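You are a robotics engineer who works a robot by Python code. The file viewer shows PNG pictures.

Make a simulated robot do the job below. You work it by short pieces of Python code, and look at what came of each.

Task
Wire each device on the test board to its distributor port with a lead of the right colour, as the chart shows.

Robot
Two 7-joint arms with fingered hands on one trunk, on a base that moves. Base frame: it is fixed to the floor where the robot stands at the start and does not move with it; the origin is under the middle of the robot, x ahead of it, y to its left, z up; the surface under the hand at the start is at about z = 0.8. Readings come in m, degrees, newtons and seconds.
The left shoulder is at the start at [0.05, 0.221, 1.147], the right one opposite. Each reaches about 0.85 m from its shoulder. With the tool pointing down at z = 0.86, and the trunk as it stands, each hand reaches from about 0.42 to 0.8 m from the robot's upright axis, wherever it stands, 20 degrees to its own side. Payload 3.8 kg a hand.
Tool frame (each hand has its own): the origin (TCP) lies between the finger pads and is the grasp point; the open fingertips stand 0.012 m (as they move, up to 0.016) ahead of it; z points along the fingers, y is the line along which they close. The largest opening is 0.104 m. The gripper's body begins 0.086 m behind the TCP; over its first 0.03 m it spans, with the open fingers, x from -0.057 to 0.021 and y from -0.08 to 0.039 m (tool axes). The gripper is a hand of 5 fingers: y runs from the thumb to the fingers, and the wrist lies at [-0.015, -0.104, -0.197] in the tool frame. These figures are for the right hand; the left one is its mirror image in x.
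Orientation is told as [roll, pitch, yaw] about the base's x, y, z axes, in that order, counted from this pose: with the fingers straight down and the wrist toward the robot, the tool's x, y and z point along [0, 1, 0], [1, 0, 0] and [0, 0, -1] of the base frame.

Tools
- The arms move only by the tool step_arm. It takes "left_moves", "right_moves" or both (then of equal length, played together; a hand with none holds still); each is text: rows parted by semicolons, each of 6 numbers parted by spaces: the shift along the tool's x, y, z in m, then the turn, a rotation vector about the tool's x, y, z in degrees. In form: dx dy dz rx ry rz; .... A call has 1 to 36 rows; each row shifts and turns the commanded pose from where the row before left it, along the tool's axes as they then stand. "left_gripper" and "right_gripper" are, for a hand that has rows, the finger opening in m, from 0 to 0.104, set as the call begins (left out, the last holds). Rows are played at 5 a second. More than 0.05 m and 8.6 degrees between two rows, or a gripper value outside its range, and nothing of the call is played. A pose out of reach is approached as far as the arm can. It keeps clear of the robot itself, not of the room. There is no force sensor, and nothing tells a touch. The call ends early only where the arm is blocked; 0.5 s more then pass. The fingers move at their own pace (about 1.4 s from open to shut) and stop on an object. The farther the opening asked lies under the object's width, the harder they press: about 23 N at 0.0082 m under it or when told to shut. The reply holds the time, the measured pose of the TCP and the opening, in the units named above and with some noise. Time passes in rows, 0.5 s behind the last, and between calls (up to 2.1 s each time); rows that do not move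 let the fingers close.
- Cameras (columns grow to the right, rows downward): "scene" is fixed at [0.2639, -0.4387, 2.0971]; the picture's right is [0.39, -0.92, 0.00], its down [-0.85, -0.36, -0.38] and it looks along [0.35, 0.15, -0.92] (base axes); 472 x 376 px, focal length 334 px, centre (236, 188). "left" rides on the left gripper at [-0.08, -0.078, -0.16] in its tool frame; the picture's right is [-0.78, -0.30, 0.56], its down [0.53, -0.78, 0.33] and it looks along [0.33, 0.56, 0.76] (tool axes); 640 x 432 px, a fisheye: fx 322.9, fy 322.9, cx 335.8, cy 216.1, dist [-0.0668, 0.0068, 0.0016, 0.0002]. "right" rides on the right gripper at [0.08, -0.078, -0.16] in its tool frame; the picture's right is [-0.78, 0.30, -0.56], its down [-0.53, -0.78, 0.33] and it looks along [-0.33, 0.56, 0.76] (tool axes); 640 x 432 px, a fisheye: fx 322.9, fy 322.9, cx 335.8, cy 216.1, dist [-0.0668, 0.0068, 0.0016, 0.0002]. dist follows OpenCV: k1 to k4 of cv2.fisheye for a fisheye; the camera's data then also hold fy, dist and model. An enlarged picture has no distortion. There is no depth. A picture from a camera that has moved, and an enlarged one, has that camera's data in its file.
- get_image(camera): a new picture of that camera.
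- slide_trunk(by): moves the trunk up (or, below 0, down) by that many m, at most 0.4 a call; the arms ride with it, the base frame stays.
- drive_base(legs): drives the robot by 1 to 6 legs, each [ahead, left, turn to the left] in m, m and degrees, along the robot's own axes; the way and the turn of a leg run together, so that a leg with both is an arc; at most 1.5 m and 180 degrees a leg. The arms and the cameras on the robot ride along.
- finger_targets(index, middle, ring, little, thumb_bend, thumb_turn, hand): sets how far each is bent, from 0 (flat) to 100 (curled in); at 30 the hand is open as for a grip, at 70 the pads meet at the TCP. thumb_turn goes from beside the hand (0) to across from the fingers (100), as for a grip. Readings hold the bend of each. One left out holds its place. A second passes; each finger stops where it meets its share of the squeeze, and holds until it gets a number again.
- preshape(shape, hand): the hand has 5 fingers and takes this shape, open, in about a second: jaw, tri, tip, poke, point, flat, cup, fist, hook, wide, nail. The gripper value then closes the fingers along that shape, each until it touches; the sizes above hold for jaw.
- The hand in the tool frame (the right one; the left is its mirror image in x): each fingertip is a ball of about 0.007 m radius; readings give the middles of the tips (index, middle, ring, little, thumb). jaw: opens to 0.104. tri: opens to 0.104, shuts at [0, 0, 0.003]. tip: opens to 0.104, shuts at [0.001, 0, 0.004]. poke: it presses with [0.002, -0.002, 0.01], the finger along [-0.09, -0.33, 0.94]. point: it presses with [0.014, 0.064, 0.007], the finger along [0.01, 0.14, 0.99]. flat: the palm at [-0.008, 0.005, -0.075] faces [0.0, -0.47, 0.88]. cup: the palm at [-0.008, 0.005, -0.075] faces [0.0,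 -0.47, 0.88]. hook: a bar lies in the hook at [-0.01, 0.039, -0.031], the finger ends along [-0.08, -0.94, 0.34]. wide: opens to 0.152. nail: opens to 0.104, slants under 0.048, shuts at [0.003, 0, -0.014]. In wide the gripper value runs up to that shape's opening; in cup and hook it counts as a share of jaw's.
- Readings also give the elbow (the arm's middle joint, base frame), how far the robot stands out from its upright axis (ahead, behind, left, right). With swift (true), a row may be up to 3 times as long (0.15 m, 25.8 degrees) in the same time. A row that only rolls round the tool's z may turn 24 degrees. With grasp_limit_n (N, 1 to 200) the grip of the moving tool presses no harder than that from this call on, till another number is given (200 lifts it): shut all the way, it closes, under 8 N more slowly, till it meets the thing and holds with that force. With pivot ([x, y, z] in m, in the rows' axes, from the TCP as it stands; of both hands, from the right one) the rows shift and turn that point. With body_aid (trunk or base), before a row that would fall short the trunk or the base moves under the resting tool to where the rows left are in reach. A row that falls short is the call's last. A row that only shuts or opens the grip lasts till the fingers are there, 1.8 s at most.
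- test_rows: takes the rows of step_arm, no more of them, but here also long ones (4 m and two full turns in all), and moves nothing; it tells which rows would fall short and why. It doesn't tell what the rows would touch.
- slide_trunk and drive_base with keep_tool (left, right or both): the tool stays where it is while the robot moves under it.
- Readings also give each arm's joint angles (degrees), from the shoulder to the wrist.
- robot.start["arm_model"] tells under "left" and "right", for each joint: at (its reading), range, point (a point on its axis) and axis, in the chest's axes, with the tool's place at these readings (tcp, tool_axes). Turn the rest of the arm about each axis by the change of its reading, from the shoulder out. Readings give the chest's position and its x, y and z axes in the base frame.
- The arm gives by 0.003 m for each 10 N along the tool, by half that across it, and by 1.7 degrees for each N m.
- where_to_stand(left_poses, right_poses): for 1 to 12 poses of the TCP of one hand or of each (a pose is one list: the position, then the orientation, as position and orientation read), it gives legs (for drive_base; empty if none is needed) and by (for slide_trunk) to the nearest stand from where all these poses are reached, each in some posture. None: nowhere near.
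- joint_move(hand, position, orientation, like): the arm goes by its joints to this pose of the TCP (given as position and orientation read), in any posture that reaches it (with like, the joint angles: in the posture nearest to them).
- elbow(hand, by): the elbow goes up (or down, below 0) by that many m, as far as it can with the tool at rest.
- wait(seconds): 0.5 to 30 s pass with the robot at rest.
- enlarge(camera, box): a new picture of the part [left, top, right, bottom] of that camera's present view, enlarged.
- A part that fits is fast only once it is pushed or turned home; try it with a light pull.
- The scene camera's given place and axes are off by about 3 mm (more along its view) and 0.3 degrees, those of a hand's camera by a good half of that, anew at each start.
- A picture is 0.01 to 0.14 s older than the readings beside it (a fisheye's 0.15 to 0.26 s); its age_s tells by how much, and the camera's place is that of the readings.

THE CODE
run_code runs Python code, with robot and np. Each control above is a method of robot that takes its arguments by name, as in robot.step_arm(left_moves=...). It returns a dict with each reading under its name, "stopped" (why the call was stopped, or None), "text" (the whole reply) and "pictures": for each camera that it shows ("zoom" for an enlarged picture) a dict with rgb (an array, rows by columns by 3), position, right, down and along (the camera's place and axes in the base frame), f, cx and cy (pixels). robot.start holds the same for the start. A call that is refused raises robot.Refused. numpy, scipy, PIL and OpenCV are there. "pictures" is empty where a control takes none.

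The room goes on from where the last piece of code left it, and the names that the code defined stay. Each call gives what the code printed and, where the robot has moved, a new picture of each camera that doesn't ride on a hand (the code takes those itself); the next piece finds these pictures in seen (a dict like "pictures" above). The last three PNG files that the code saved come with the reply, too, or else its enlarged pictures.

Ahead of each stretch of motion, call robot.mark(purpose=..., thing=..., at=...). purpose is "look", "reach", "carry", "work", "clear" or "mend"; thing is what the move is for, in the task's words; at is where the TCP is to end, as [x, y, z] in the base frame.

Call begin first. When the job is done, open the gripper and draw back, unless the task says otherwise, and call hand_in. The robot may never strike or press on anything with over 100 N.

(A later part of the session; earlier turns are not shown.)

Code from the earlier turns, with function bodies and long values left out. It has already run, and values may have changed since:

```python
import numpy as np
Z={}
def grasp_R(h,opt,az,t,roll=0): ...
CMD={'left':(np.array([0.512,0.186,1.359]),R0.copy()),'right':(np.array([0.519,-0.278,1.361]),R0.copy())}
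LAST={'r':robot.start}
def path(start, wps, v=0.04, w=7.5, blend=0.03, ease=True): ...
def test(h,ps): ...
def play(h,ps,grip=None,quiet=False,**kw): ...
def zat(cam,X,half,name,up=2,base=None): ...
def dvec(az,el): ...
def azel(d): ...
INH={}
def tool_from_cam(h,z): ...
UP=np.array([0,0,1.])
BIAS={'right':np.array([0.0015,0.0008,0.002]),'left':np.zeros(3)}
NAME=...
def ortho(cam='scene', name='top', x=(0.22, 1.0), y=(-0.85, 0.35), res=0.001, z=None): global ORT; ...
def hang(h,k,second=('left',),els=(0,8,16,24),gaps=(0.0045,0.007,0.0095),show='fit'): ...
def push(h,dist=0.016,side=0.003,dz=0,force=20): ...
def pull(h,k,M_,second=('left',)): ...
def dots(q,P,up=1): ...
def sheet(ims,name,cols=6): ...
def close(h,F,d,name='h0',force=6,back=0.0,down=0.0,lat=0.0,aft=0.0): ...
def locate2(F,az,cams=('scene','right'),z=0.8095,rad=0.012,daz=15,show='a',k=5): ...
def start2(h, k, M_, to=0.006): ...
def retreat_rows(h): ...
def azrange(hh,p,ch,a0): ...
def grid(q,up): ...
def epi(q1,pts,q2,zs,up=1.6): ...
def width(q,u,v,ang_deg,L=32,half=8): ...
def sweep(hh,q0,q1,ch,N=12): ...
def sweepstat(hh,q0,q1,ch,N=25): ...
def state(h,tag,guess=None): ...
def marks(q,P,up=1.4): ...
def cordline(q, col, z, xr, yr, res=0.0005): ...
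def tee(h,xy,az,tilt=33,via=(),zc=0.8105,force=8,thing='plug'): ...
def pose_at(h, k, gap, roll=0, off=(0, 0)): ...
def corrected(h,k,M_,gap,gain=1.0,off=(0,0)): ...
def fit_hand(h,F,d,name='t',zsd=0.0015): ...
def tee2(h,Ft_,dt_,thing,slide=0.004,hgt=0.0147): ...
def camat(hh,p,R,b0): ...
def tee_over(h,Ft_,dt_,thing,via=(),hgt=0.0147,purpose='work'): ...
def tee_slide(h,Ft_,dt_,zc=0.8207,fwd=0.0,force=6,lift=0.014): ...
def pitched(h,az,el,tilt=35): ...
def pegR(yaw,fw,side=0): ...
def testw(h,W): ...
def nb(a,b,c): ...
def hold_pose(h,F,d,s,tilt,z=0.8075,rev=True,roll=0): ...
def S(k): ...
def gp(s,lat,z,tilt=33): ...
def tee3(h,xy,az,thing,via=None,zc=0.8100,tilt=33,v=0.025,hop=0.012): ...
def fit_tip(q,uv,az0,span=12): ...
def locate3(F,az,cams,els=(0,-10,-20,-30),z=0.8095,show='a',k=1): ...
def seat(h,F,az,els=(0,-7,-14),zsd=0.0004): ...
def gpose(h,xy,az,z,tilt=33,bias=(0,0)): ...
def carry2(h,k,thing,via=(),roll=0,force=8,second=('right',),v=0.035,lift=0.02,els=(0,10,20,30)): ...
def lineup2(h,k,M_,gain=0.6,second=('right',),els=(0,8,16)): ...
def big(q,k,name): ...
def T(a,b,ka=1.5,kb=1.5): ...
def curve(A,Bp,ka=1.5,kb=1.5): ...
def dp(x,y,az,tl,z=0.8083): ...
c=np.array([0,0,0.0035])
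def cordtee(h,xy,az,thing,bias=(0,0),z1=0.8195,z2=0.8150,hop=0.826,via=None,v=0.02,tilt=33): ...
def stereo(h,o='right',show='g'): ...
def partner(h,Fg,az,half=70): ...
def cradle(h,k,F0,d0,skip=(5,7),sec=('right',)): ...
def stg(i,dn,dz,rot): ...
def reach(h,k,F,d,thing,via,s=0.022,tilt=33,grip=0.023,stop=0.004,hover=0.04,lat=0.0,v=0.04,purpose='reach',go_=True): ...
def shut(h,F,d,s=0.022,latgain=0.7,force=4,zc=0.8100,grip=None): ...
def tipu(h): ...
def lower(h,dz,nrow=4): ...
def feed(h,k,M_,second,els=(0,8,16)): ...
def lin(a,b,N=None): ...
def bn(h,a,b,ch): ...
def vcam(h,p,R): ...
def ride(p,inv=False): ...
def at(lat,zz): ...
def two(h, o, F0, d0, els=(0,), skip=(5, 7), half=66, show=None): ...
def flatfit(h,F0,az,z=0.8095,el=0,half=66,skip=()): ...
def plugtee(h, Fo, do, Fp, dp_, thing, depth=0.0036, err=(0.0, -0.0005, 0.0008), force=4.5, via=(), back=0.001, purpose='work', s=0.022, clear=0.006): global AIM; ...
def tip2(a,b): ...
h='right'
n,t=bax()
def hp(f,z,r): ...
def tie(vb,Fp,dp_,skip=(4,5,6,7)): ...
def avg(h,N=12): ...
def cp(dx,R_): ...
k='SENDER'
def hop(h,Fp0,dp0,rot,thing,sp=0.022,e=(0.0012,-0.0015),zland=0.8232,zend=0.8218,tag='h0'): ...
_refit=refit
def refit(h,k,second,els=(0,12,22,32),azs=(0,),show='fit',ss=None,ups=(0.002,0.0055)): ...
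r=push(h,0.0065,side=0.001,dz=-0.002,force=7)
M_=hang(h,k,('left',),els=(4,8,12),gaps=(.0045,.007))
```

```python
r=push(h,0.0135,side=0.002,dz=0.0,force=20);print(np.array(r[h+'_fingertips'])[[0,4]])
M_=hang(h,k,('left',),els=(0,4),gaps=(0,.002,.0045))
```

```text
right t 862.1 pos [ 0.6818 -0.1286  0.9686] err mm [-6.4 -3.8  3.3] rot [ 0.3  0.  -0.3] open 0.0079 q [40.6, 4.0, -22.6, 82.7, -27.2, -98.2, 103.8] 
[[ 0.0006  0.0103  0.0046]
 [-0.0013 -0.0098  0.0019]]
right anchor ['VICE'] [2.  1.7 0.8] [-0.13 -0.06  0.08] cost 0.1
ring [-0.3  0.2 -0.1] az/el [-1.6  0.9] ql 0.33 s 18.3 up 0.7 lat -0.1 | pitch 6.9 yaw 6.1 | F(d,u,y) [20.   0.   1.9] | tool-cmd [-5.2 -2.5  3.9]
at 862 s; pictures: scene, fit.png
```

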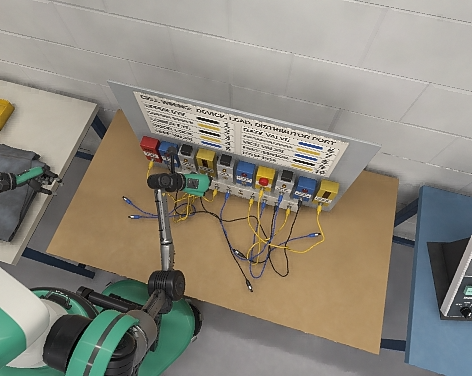

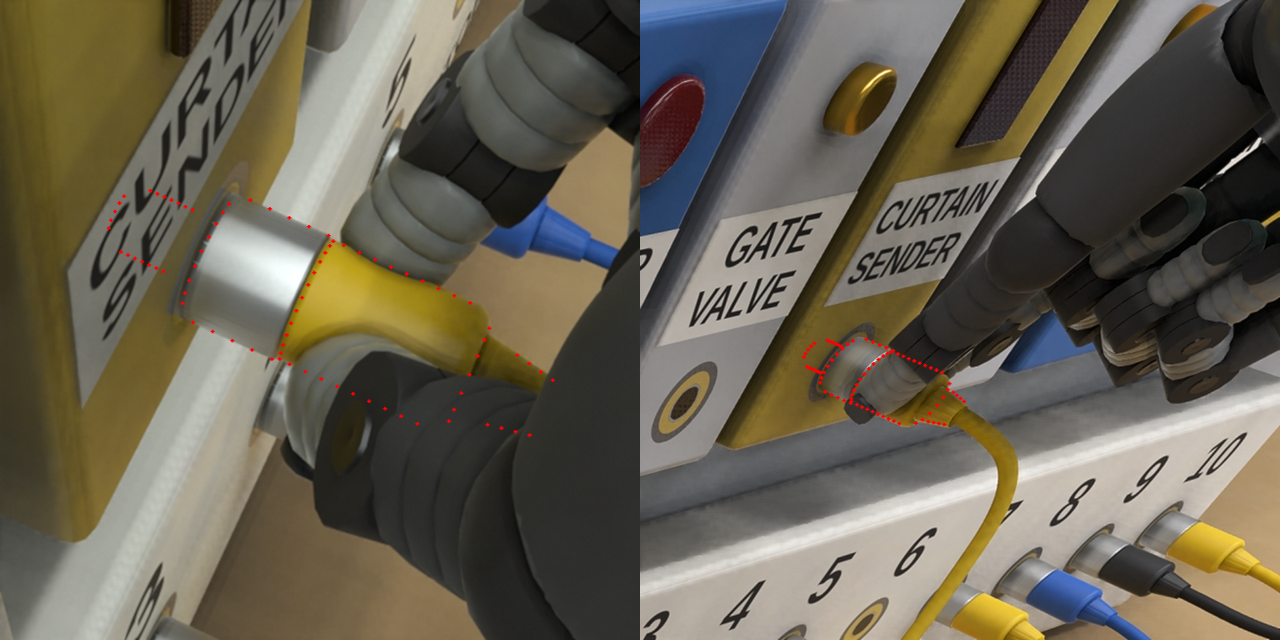

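```python
M_=pull(h,k,M_,('left',))
big(zat('left',(0.56,0.0,0.83),100,'t3',0),1.9,'b');ortho('scene','top',x=(0.3,0.8),y=(-0.45,0.3),res=0.0007)
```

```text
right t 863.2 pos [ 0.6786 -0.1296  0.9682] err mm [ 0.9 -2.2  0.9] rot [ 0.4 -0.2  0.1] open 0.0087 q [39.4, 4.4, -22.6, 85.1, -27.4, -98.7, 103.5] 
right anchor ['VICE'] [1.  2.1 0.2] [-0.07  0.01  0.03] cost 0.0
ring [-0.1  0.2 -0.2] az/el [-1.6  1.9] ql 0.38 s 20.6 up -0.1 lat 0.4 | pitch 7.7 yaw 6.2 | F(d,u,y) [22.3 -0.2  2.6] | tool-cmd [ 3.5 -0.6  2.1]
HOLDS
at 863 s; pictures: scene, a.png, b.png, top.png
```

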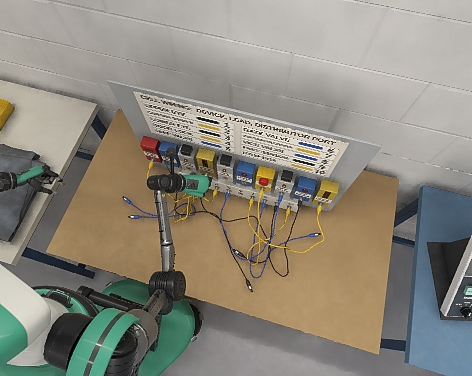

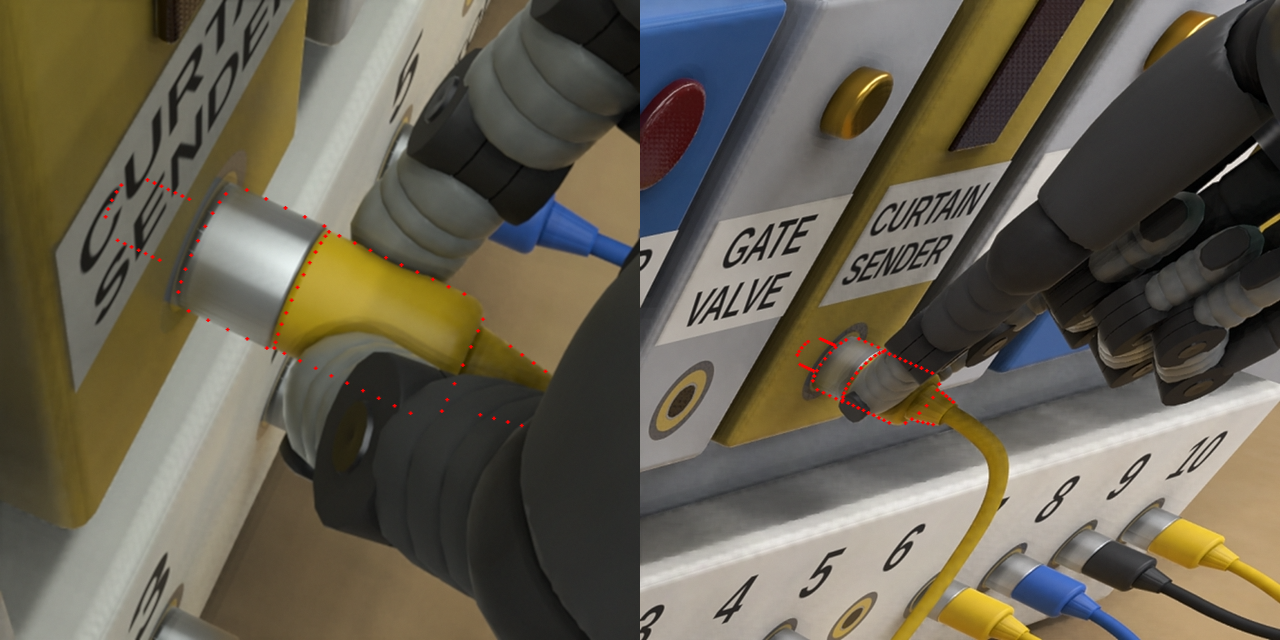

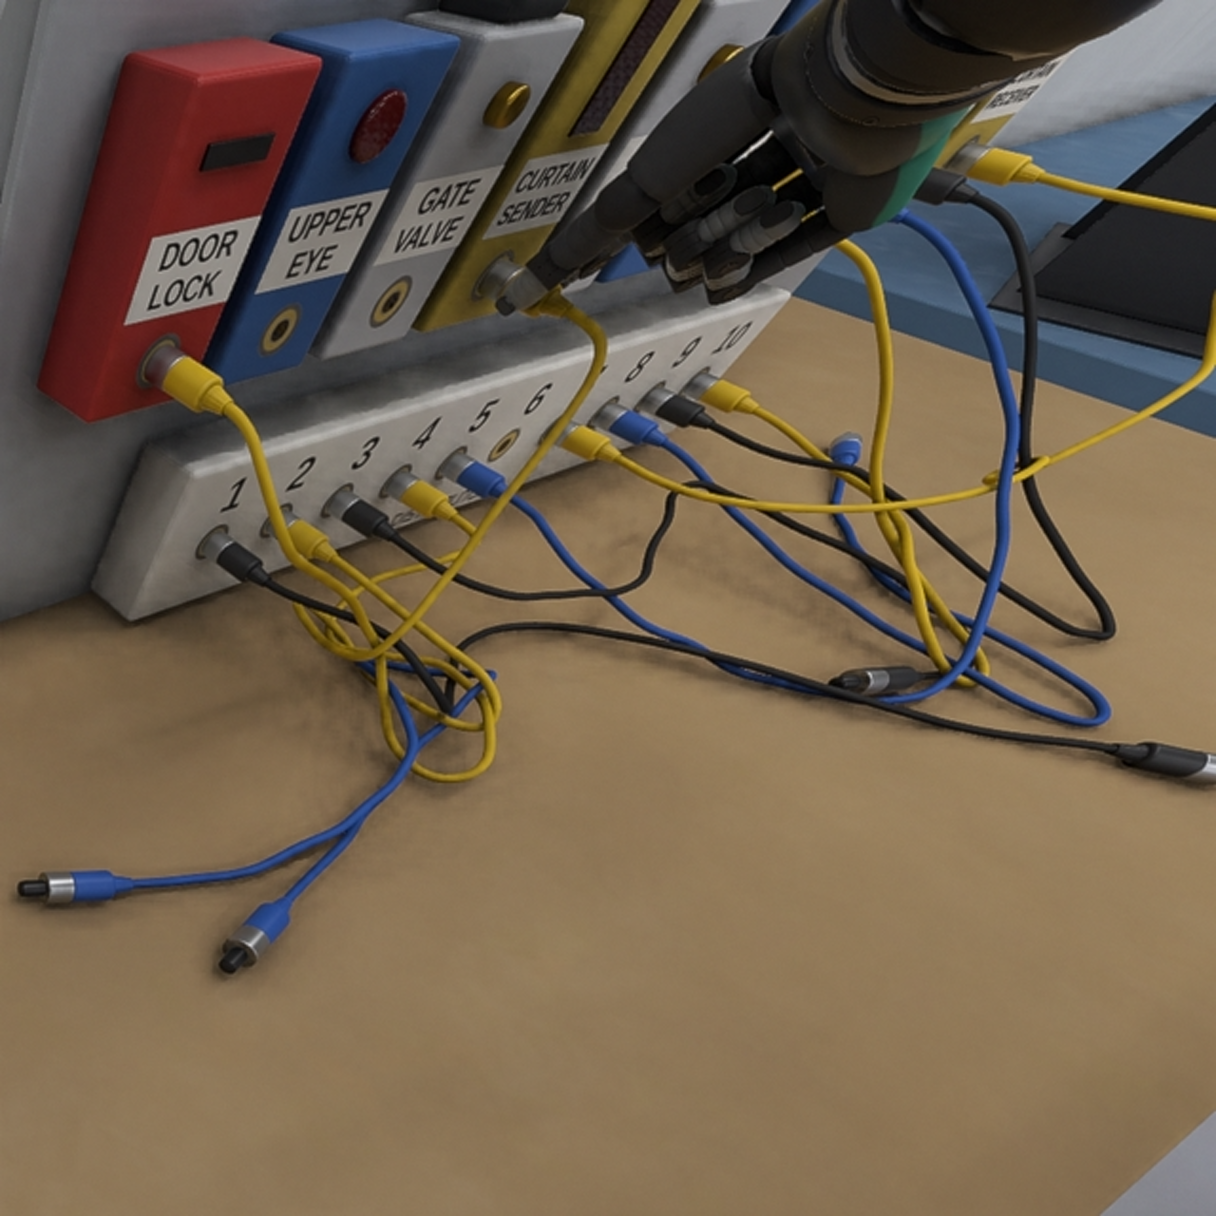

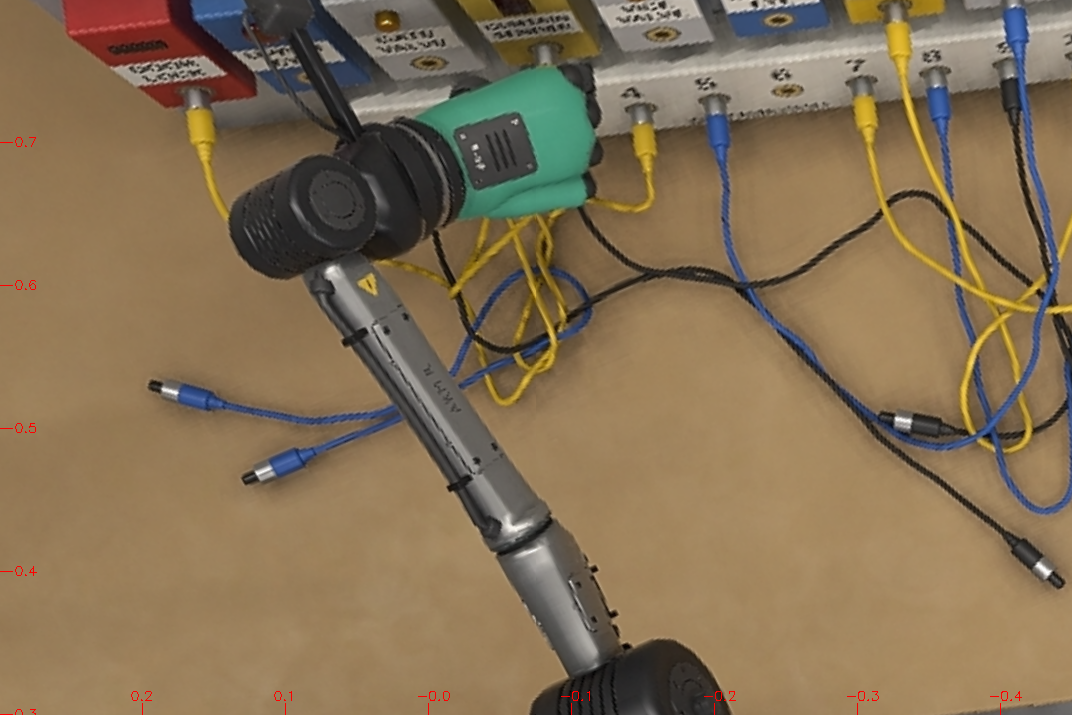

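```python
F,d=locate3(np.array([0.528,0.18,0.8095]),78,('scene',),els=(0,),show='a');F=np.r_[F[:2],0.8095];d=dvec(np.radians(azel(d)[0]),0)
via=[(np.array([0.575,-0.06,0.985]),grasp_R(h,'B',25,32,0)),(np.array([0.525,0.08,0.92]),grasp_R(h,'B',62,31,0))]
F,d=reach(h,'SENDER',F+np.array([0,0.0005,0]),d,'plug of the free blue lead',via,s=0.023,tilt=31,grip=0.025,stop=0.009,hover=0.035)
```

```text
F [0.5271 0.182  0.8101] [74.8  0.9] ql 0.80 z at s22 0.8097
18 every row is in reach
right t 867.7 pos [0.5211 0.1574 0.8224] err mm [ 0.5 -1.2  1.9] rot [ 0.   0.  -0.1] open 0.0259 q [26.3, 8.5, -55.0, 91.0, -9.3, -62.9, 92.4] 
open: s 20.6 up -7.8 lat -0.2 | pitch 2.4 yaw 1.0 | F(d,u,y) [23.  -9.8  0.2] ql 0.86 [0.5279 0.1812 0.8097] [73.7 -1.5] tcp [0.5218 0.1598 0.821 ]
at 868 s; pictures: scene, a.png, g.png
```

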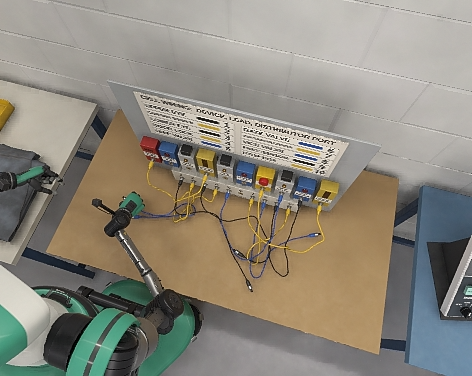

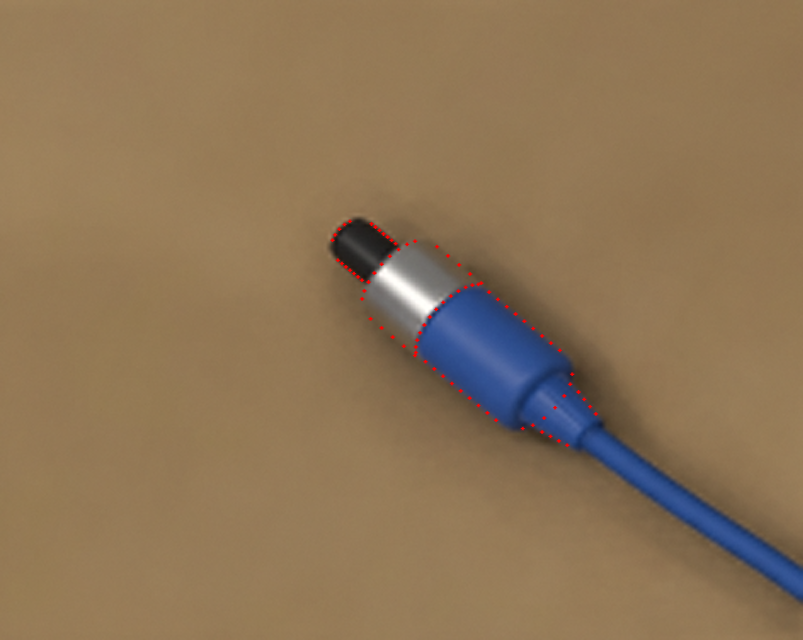

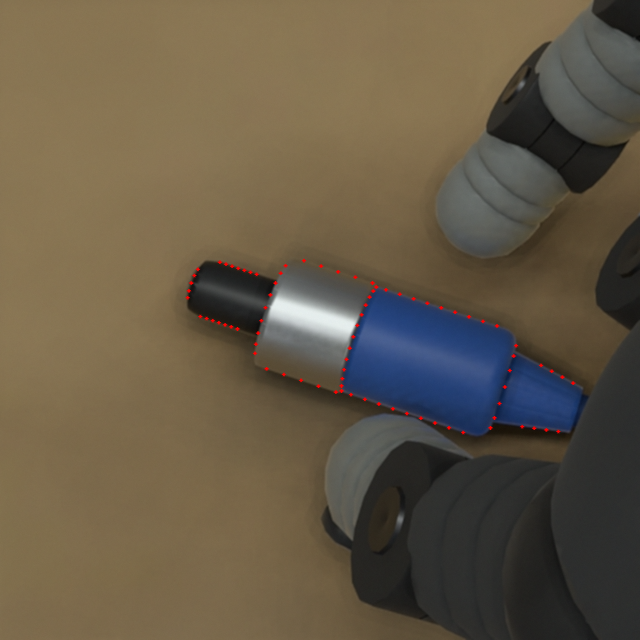

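```python
im0=shut(h,F,d,s=0.0222,zc=0.8104,force=3,latgain=0.9)
Fp0,dp0,im2=flatfit(h,np.array([0.468,0.117,0.8095]),109,half=80);sheet([im0,im2],'g',2)
```

```text
closed s 23.0 up 1.5 lat -0.5 | pitch 2.6 yaw -0.1 | F(d,u,y) [24.9 -0.3 -0.6] ql 0.52 z 0.8121 cmd 0.8104 [0.0006 0.0117 0.0037] [-0.0008 -0.0127  0.0028]
fit [0.467  0.1167 0.8095] [113.1   0. ] ql 0.80
at 870 s; pictures: scene, g.png
```

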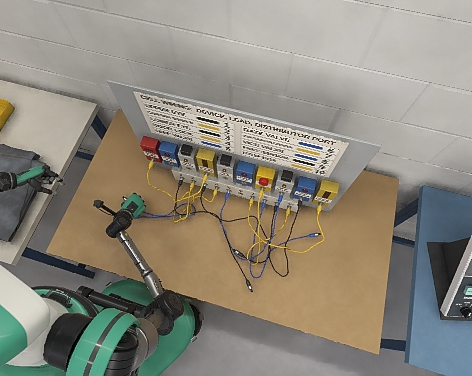

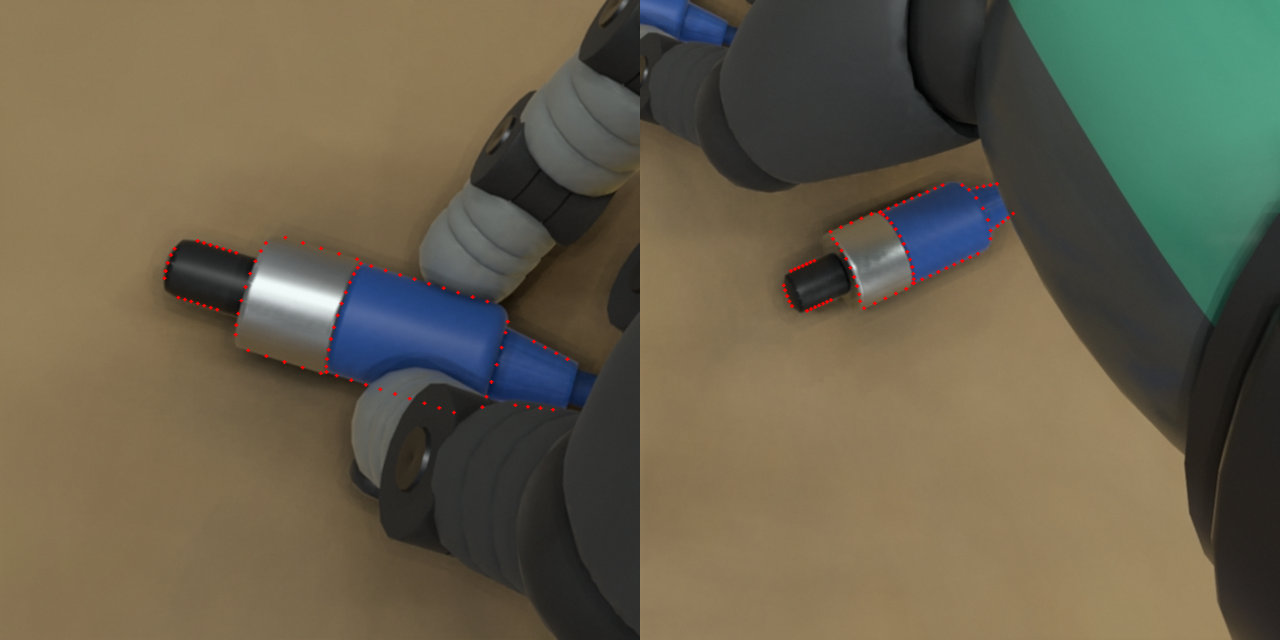

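```python
p0,Ra=CMD[h];zz=(p0+Ra@c)[2]+0.0003
ps=path(CMD[h],[dp(0.512,0.122,130,31,zz)],v=0.02,w=7.5);tx=test(h,ps)['text'];print(len(ps),tx.split('\n')[0])
robot.mark(purpose='carry',thing='plug of the blue lead, to a rest on its twin',at=ps[-1][0].tolist())
play(h,ps+[ps[-1]]*2,grip=0.0,grasp_limit_n=4);im1=state(h,'dragged');Fp1,dp1,im2=flatfit(h,Fp0,113,half=80,skip=(5,7));sheet([im1,im2],'g',2);big(zat('left',(0.51,0.08,0.82),60,'t3',0),1.5,'b')
```

```text
9 every row is in reach
right t 872.7 pos [0.5141 0.1189 0.8126] err mm [ 0.9 -1.7  1.9] rot [ 0.2 -0.4 -0.1] open 0.0092 q [47.9, 25.5, -68.1, 78.4, 75.1, -38.5, 10.7] 
dragged s 23.8 up 1.8 lat -0.4 | pitch 3.2 yaw 3.6 | F(d,u,y) [25.7  0.2  1.1] ql 0.51 z 0.8126 cmd 0.8107 [0.0007 0.0127 0.0038] [ 0.001  -0.0117  0.0027]
fit [0.4688 0.1166 0.8095] [115.9  -0.3] ql 0.50
at 873 s; pictures: scene, g.png, b.png
```

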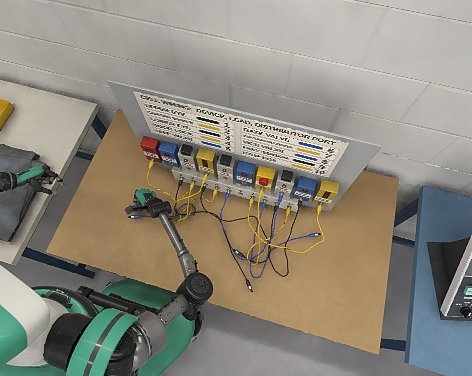

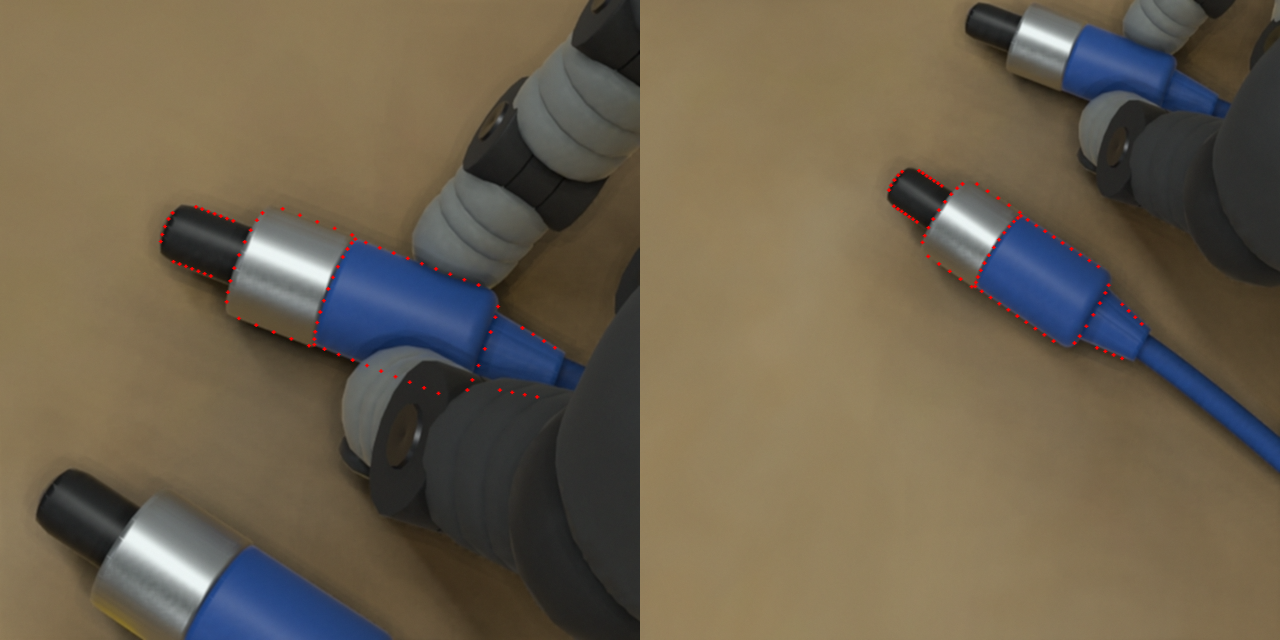

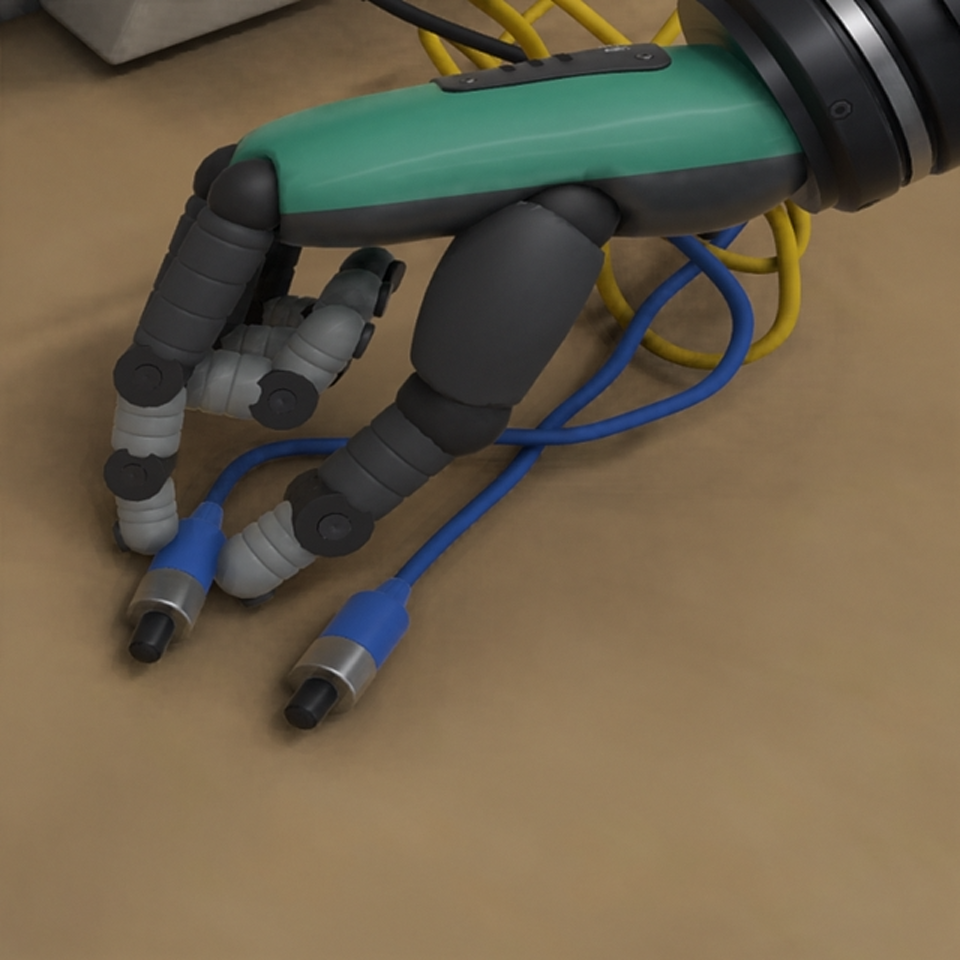

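```python
im=hop(h,Fp1,dp1,12,'plug of the blue lead',sp=0.021,e=(0.0015,-0.0012),zend=None)
if im is not None:sheet([im],'g')
big(zat('left',Fp1-0.02*dp1+0.01*UP,24,'t3',0),1.5,'b')
```

```text
hop 0.041201114601952714 [-0.0014  0.0016 -0.0001]
right t 874.1 pos [0.4811 0.0949 0.8263] err mm [ 1.2 -1.4  3.1] rot [ 0.2 -0.2  0. ] open 0.0104 q [47.9, 29.9, -67.4, 82.7, 86.5, -45.6, -4.8] 
off [-0.0003 -0.0002]
rest s 23.0 up 3.6 lat -1.5 | pitch 3.1 yaw 2.2 | F(d,u,y) [24.8  2.  -0.6] ql 0.60 z 0.8263 cmd 0.8232 [0.0009 0.0119 0.004 ] [ 0.0008 -0.0132  0.0037]
tips u 0.2 [0.4791 0.0972 0.8265]
at 876 s; pictures: scene, g.png, b.png
```

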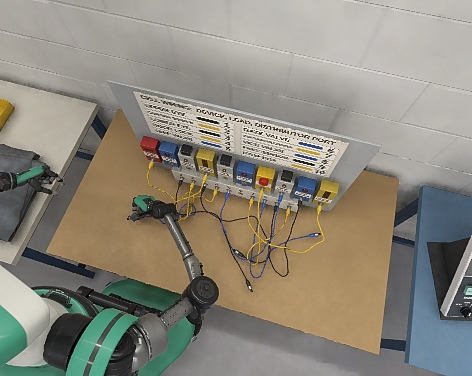

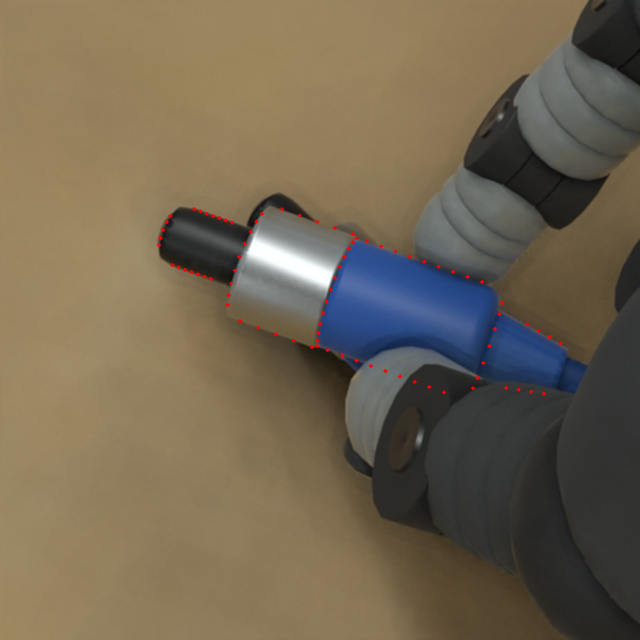

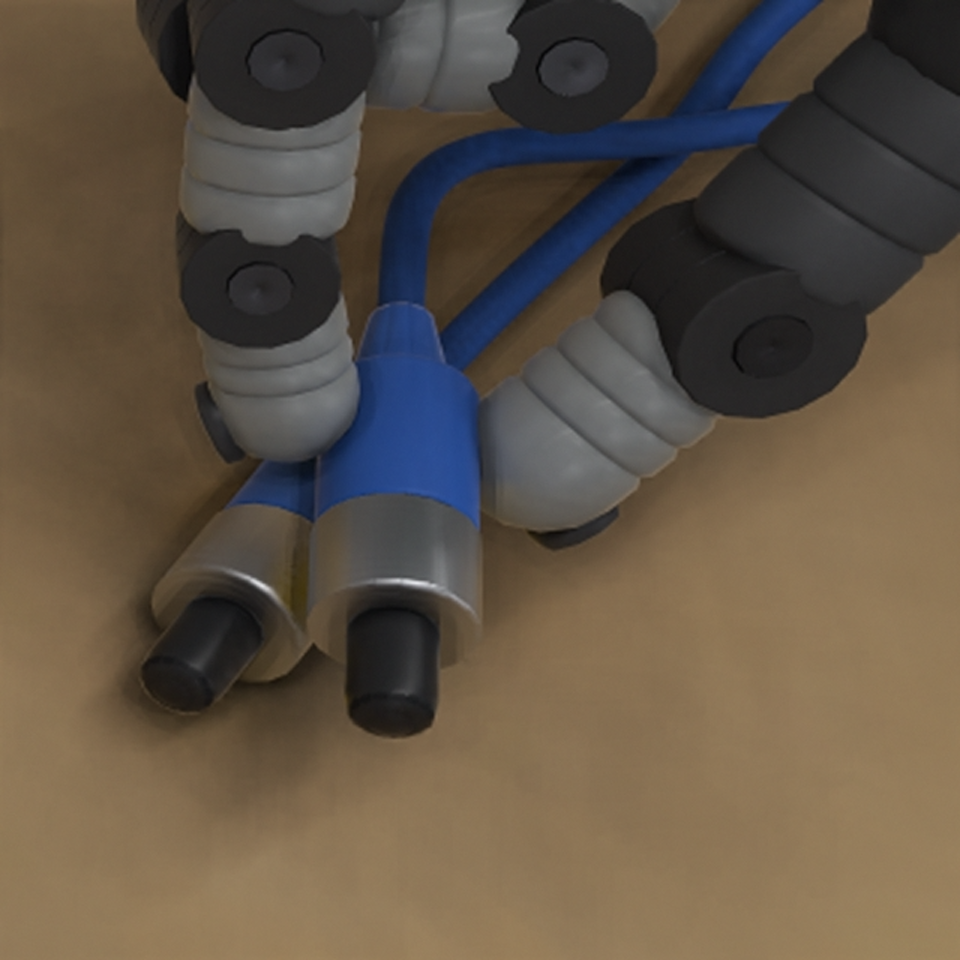

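```python
lower(h,0.0028,nrow=5);print(tool_from_cam(h,Z['h0'])[0],LAST['r']['right_opening']);big(zat('left',Fp1-0.02*dp1+0.01*UP,24,'t3',0),1.5,'b')
```

```text
slid s 23.6 up 5.5 lat -0.7 | pitch 2.8 yaw 3.6 | F(d,u,y) [25.3  3.8  0.8] ql 0.61 z 0.8231 cmd 0.8204 [0.0009 0.0129 0.0042] [ 0.0001 -0.0137  0.0031]
tips u 0.2
[0.4774 0.0964 0.8236] 0.011
at 877 s; pictures: scene, g.png, b.png
```

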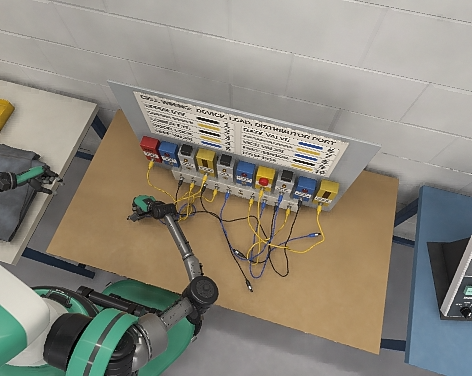

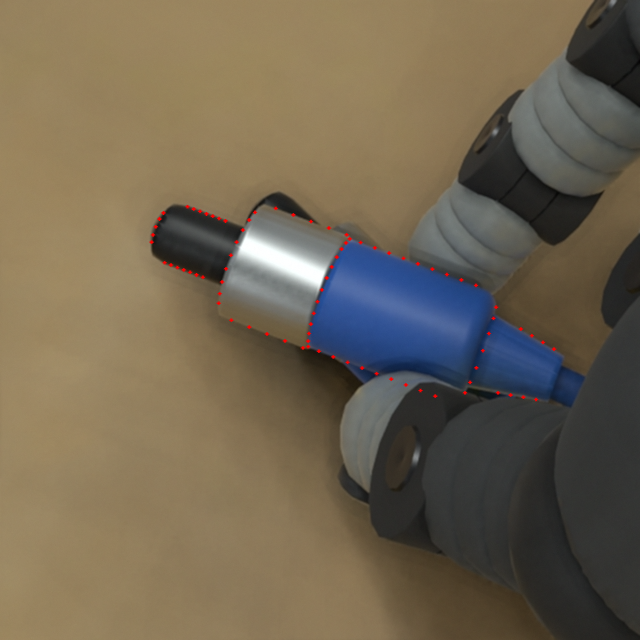

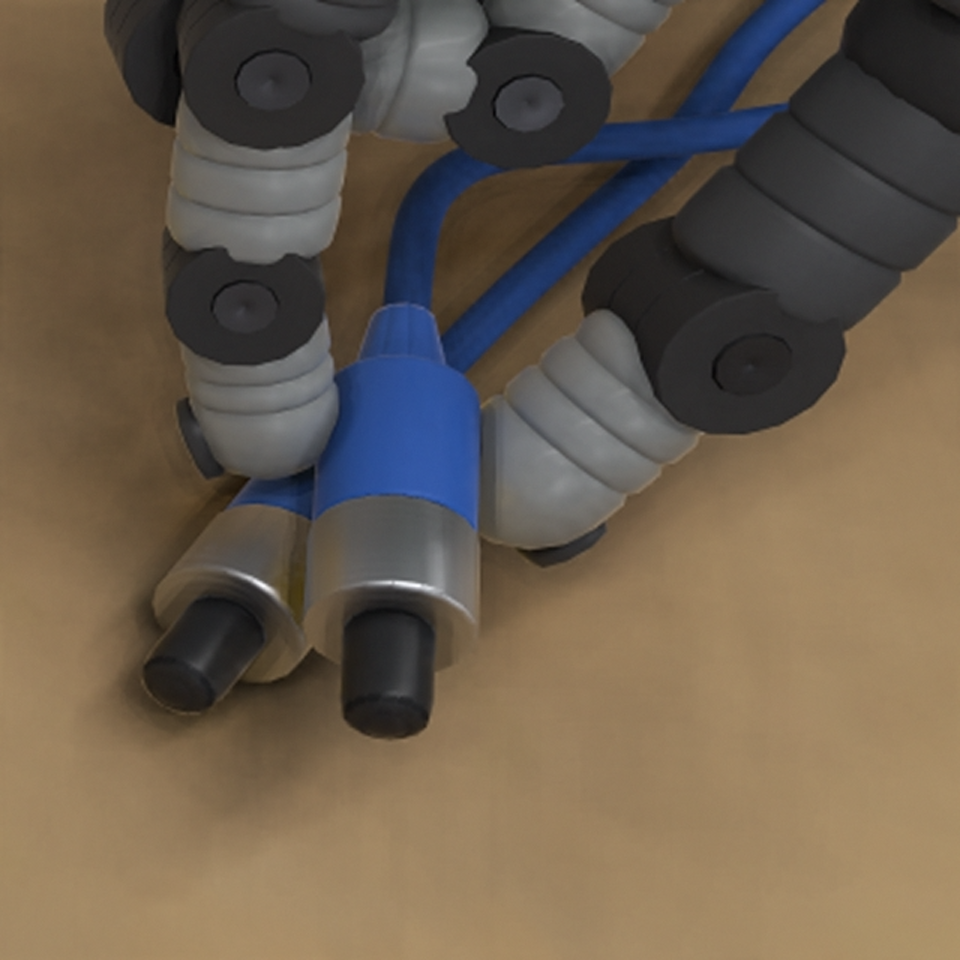

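```python
k='GATE';INH[h]=(INH[h][0]-0.0015*np.array([np.sin(np.radians(35)),0,-np.cos(np.radians(35))]),INH[h][1])
def carry2(h,k,thing,via=(),roll=0,force=8,second=('right',),v=0.035,lift=0.02,els=(0,10,20,30),w=8):
    pe,Re=pose_at(h,k,0.021,roll);pe=pe-BIAS[h];p0,Ra=CMD[h]
    ps=path(CMD[h],[(p0+lift*UP,Ra)]+list(via)+[(pe-0.03*n+0.002*UP,Re),(pe,Re)],v=v,w=w,blend=0.025);ps+=[ps[-1]]*2
    tx=test(h,ps)['text'];print(len(ps),tx.split('\n')[0] if tx.startswith('every') else tx)
    if not tx.startswith('every'):return None
    robot.mark(purpose='carry',thing=thing+' to '+('port %d'%k if k in range(1,11) else NAME[k]),at=ps[-1][0].tolist())
    r=play(h,[CMD[h]]+ps,grip=0.0,grasp_limit_n=force);f=np.array(r[h+'_fingertips']);print('tips',f[0],f[4])
    if f[0,1]-f[4,1]<0.017:print('LOST');return None
    return refit(h,k,second,els=els,azs=(0,))
via=[(np.array([0.478,0.065,0.868]),grasp_R(h,'B',118,31,0)),(np.array([0.505,0.005,0.92]),grasp_R(h,'B',78,32,0)),(np.array([0.56,-0.045,0.955]),grasp_R(h,'B',35,32,0))]
M_=carry2(h,k,'blue lead',via=via,roll=0,force=7,lift=0.02,second=('left',),v=0.038)
```

```text
21 every row is in reach
right t 882.1 pos [ 0.6456 -0.063   0.9676] err mm [-0.2 -0.   2.5] rot [0.3 0.2 0.1] open 0.0091 q [47.9, 14.0, -47.3, 88.3, -7.9, -108.3, 127.1] 
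tips [0.0009 0.012  0.0041] [ 0.0009 -0.0125  0.0027]
ring [-21.4  -1.9   3.4] tip [-10.2  -2.3   4.2] az/el [-1.9  4.4] ql 0.45 s 24.6 up 4.9 lat -0.3 | pitch 7.3 yaw 5.6 | F(d,u,y) [25.7  5.2  2.1] | tool-cmd [2.1 1.  1.6]
at 882 s; pictures: scene, fit.png
```

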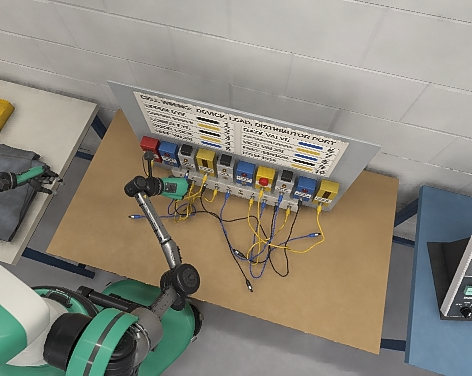

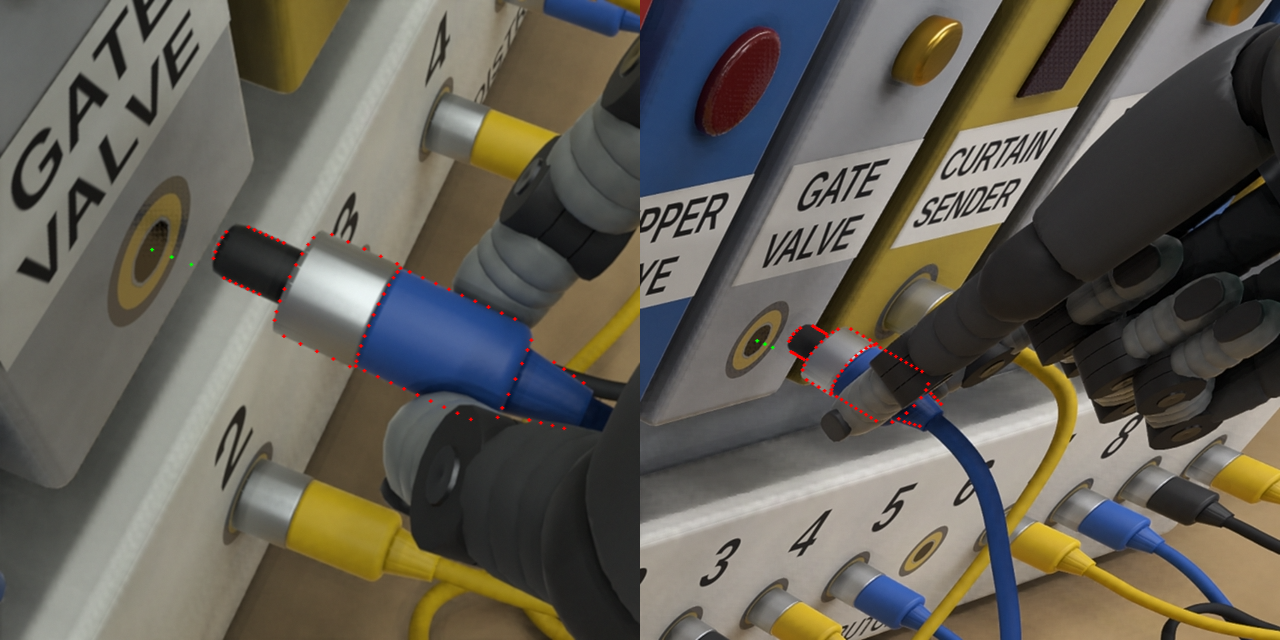

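```python
M_=feed(h,k,M_,('left',),els=(0,8))
```

```text
left anchor ['UPPER'] [-1.4 -3.5  0.6] [-0.04  0.    0.01] cost 0.0
ring [-13.6  -0.5  -1.7] tip [-2.3 -0.5 -1. ] az/el [-0.   3.3] ql 0.45 s 25.0 up 3.6 lat 0.6 | pitch 8.8 yaw 5.0 | F(d,u,y) [26.   4.5  2.8] | tool-cmd [2.3 1.  0.9]
left anchor ['UPPER'] [-1.6 -3.6  0.6] [-0.05  0.   -0.02] cost 0.0
ring [-8.4 -0.3  0.3] az/el [ 2.6 -2.3] ql 0.46 s 23.1 up 4.5 lat 0.0 | pitch 3.3 yaw 2.3 | F(d,u,y) [24.8  3.   0.9] | tool-cmd [ 1.4 -1.1  1.2]
at 885 s; pictures: scene, fit.png
```

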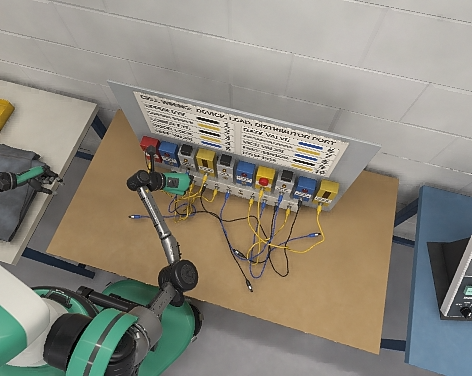

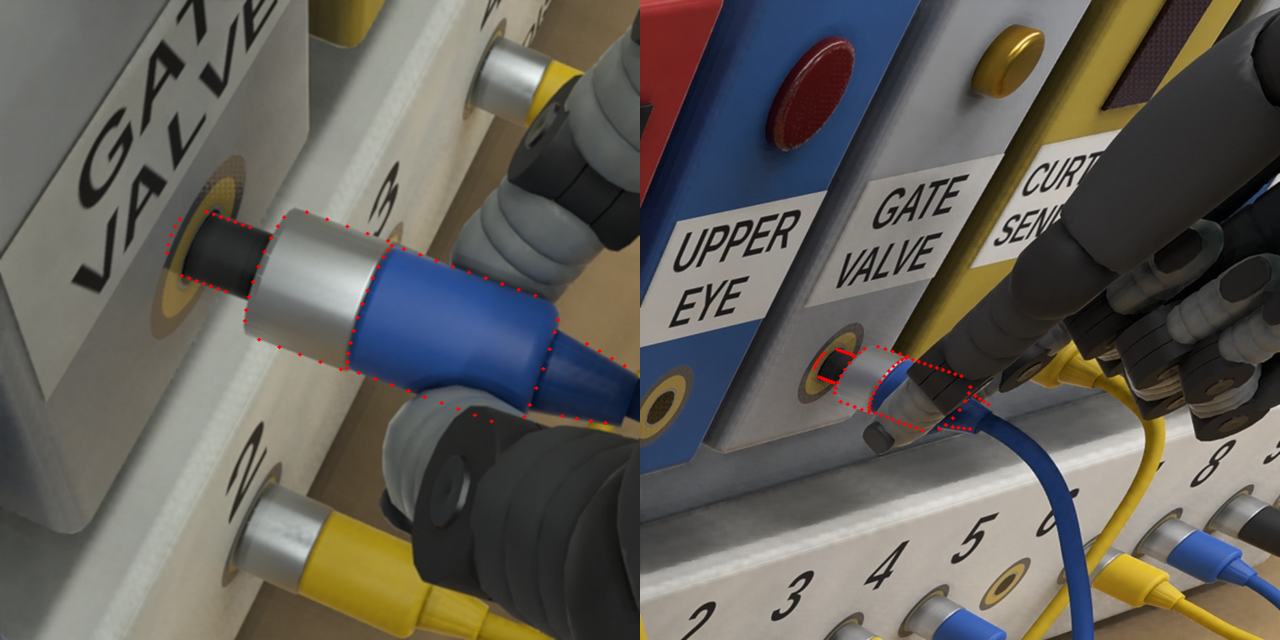

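```python
r=push(h,0.0055,side=0.002,dz=0.001,force=7);print(np.array(r[h+'_fingertips'])[[0,4]])
M_=hang(h,k,('left',),els=(0,4),gaps=(.0045,.007))
```

```text
right t 885.5 pos [ 0.6636 -0.0588  0.9657] err mm [-2.  -1.9 -0.8] rot [-0.   0.2  0.1] open 0.01 q [51.1, 11.6, -46.5, 81.6, -6.3, -106.3, 123.9] 
[[ 0.0017  0.012   0.0035]
 [-0.001  -0.012   0.0031]]
right anchor ['UPPER'] [1.5 1.6 0.5] [-0.09 -0.04  0.01] cost 0.2
ring [-5.8 -0.2  0.2] az/el [ 0.7 -2.5] ql 0.47 s 22.1 up 4.3 lat 0.5 | pitch 3.0 yaw 4.2 | F(d,u,y) [23.8  2.6  2.1] | tool-cmd [-0.6 -1.2  0.6]
at 886 s; pictures: scene, fit.png
```

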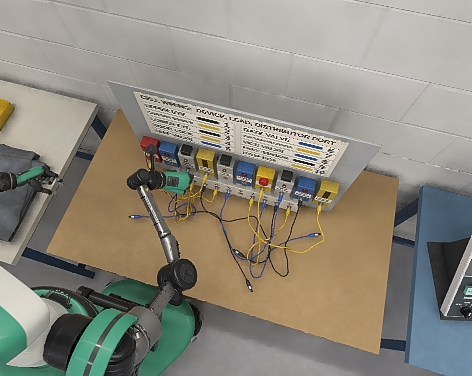

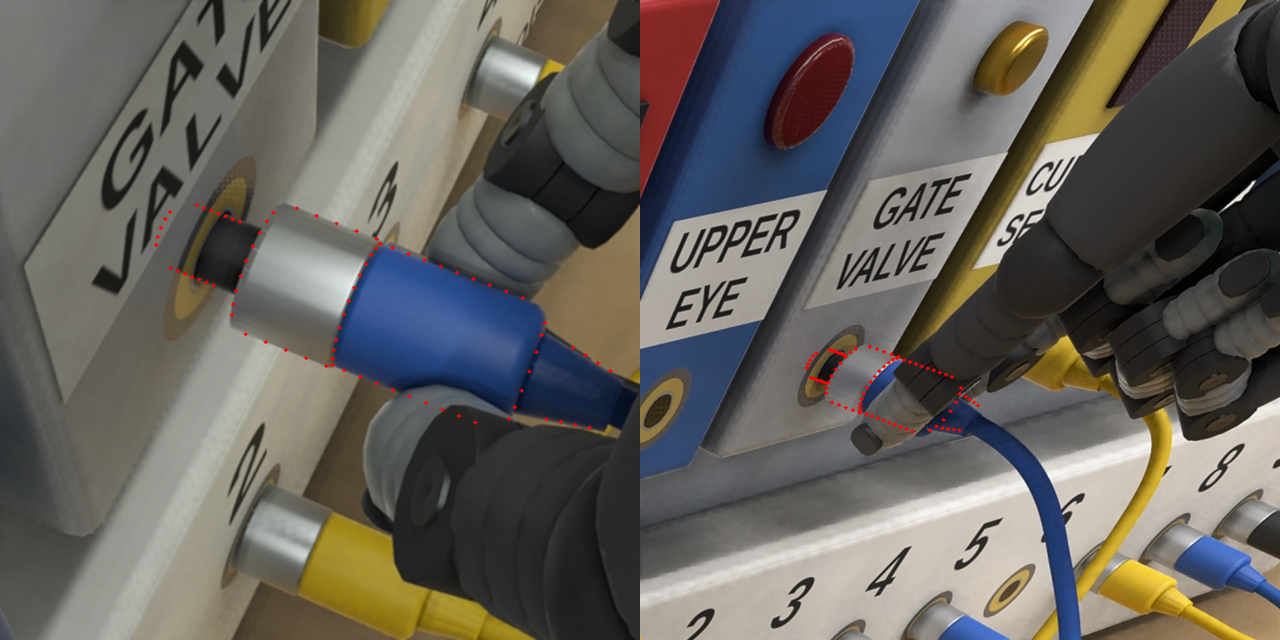

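```python
r=push(h,0.0135,side=0.003,dz=0.0015,force=19);print(np.array(r[h+'_fingertips'])[[0,4]])
M_=hang(h,k,('left',),els=(0,),gaps=(0,.002,.0045))
```

```text
right t 886.8 pos [ 0.6744 -0.0572  0.9677] err mm [-4.3 -4.9 -0.3] rot [-0.1  0.6 -0.3] open 0.0091 q [52.8, 9.9, -46.4, 77.4, -6.4, -105.0, 123.6] 
[[ 0.0017  0.012   0.0035]
 [-0.0026 -0.0095  0.0021]]
right anchor ['UPPER'] [-0.4  1.8  0.1] [-0.08  0.08  0.01] cost 0.1
left anchor ['UPPER'] [-2.  -2.5  0. ] [-0.05  0.09 -0.09] cost 0.2
ring [-1.9  0.4  0.5] az/el [ 1.7 -3.5] ql 0.36 s 16.6 up 5.3 lat 1.3 | pitch 2.4 yaw 2.9 | F(d,u,y) [18.3  3.2  2.1] | tool-cmd [-4.7 -3.1 -1.5]
at 887 s; pictures: scene, fit.png
```

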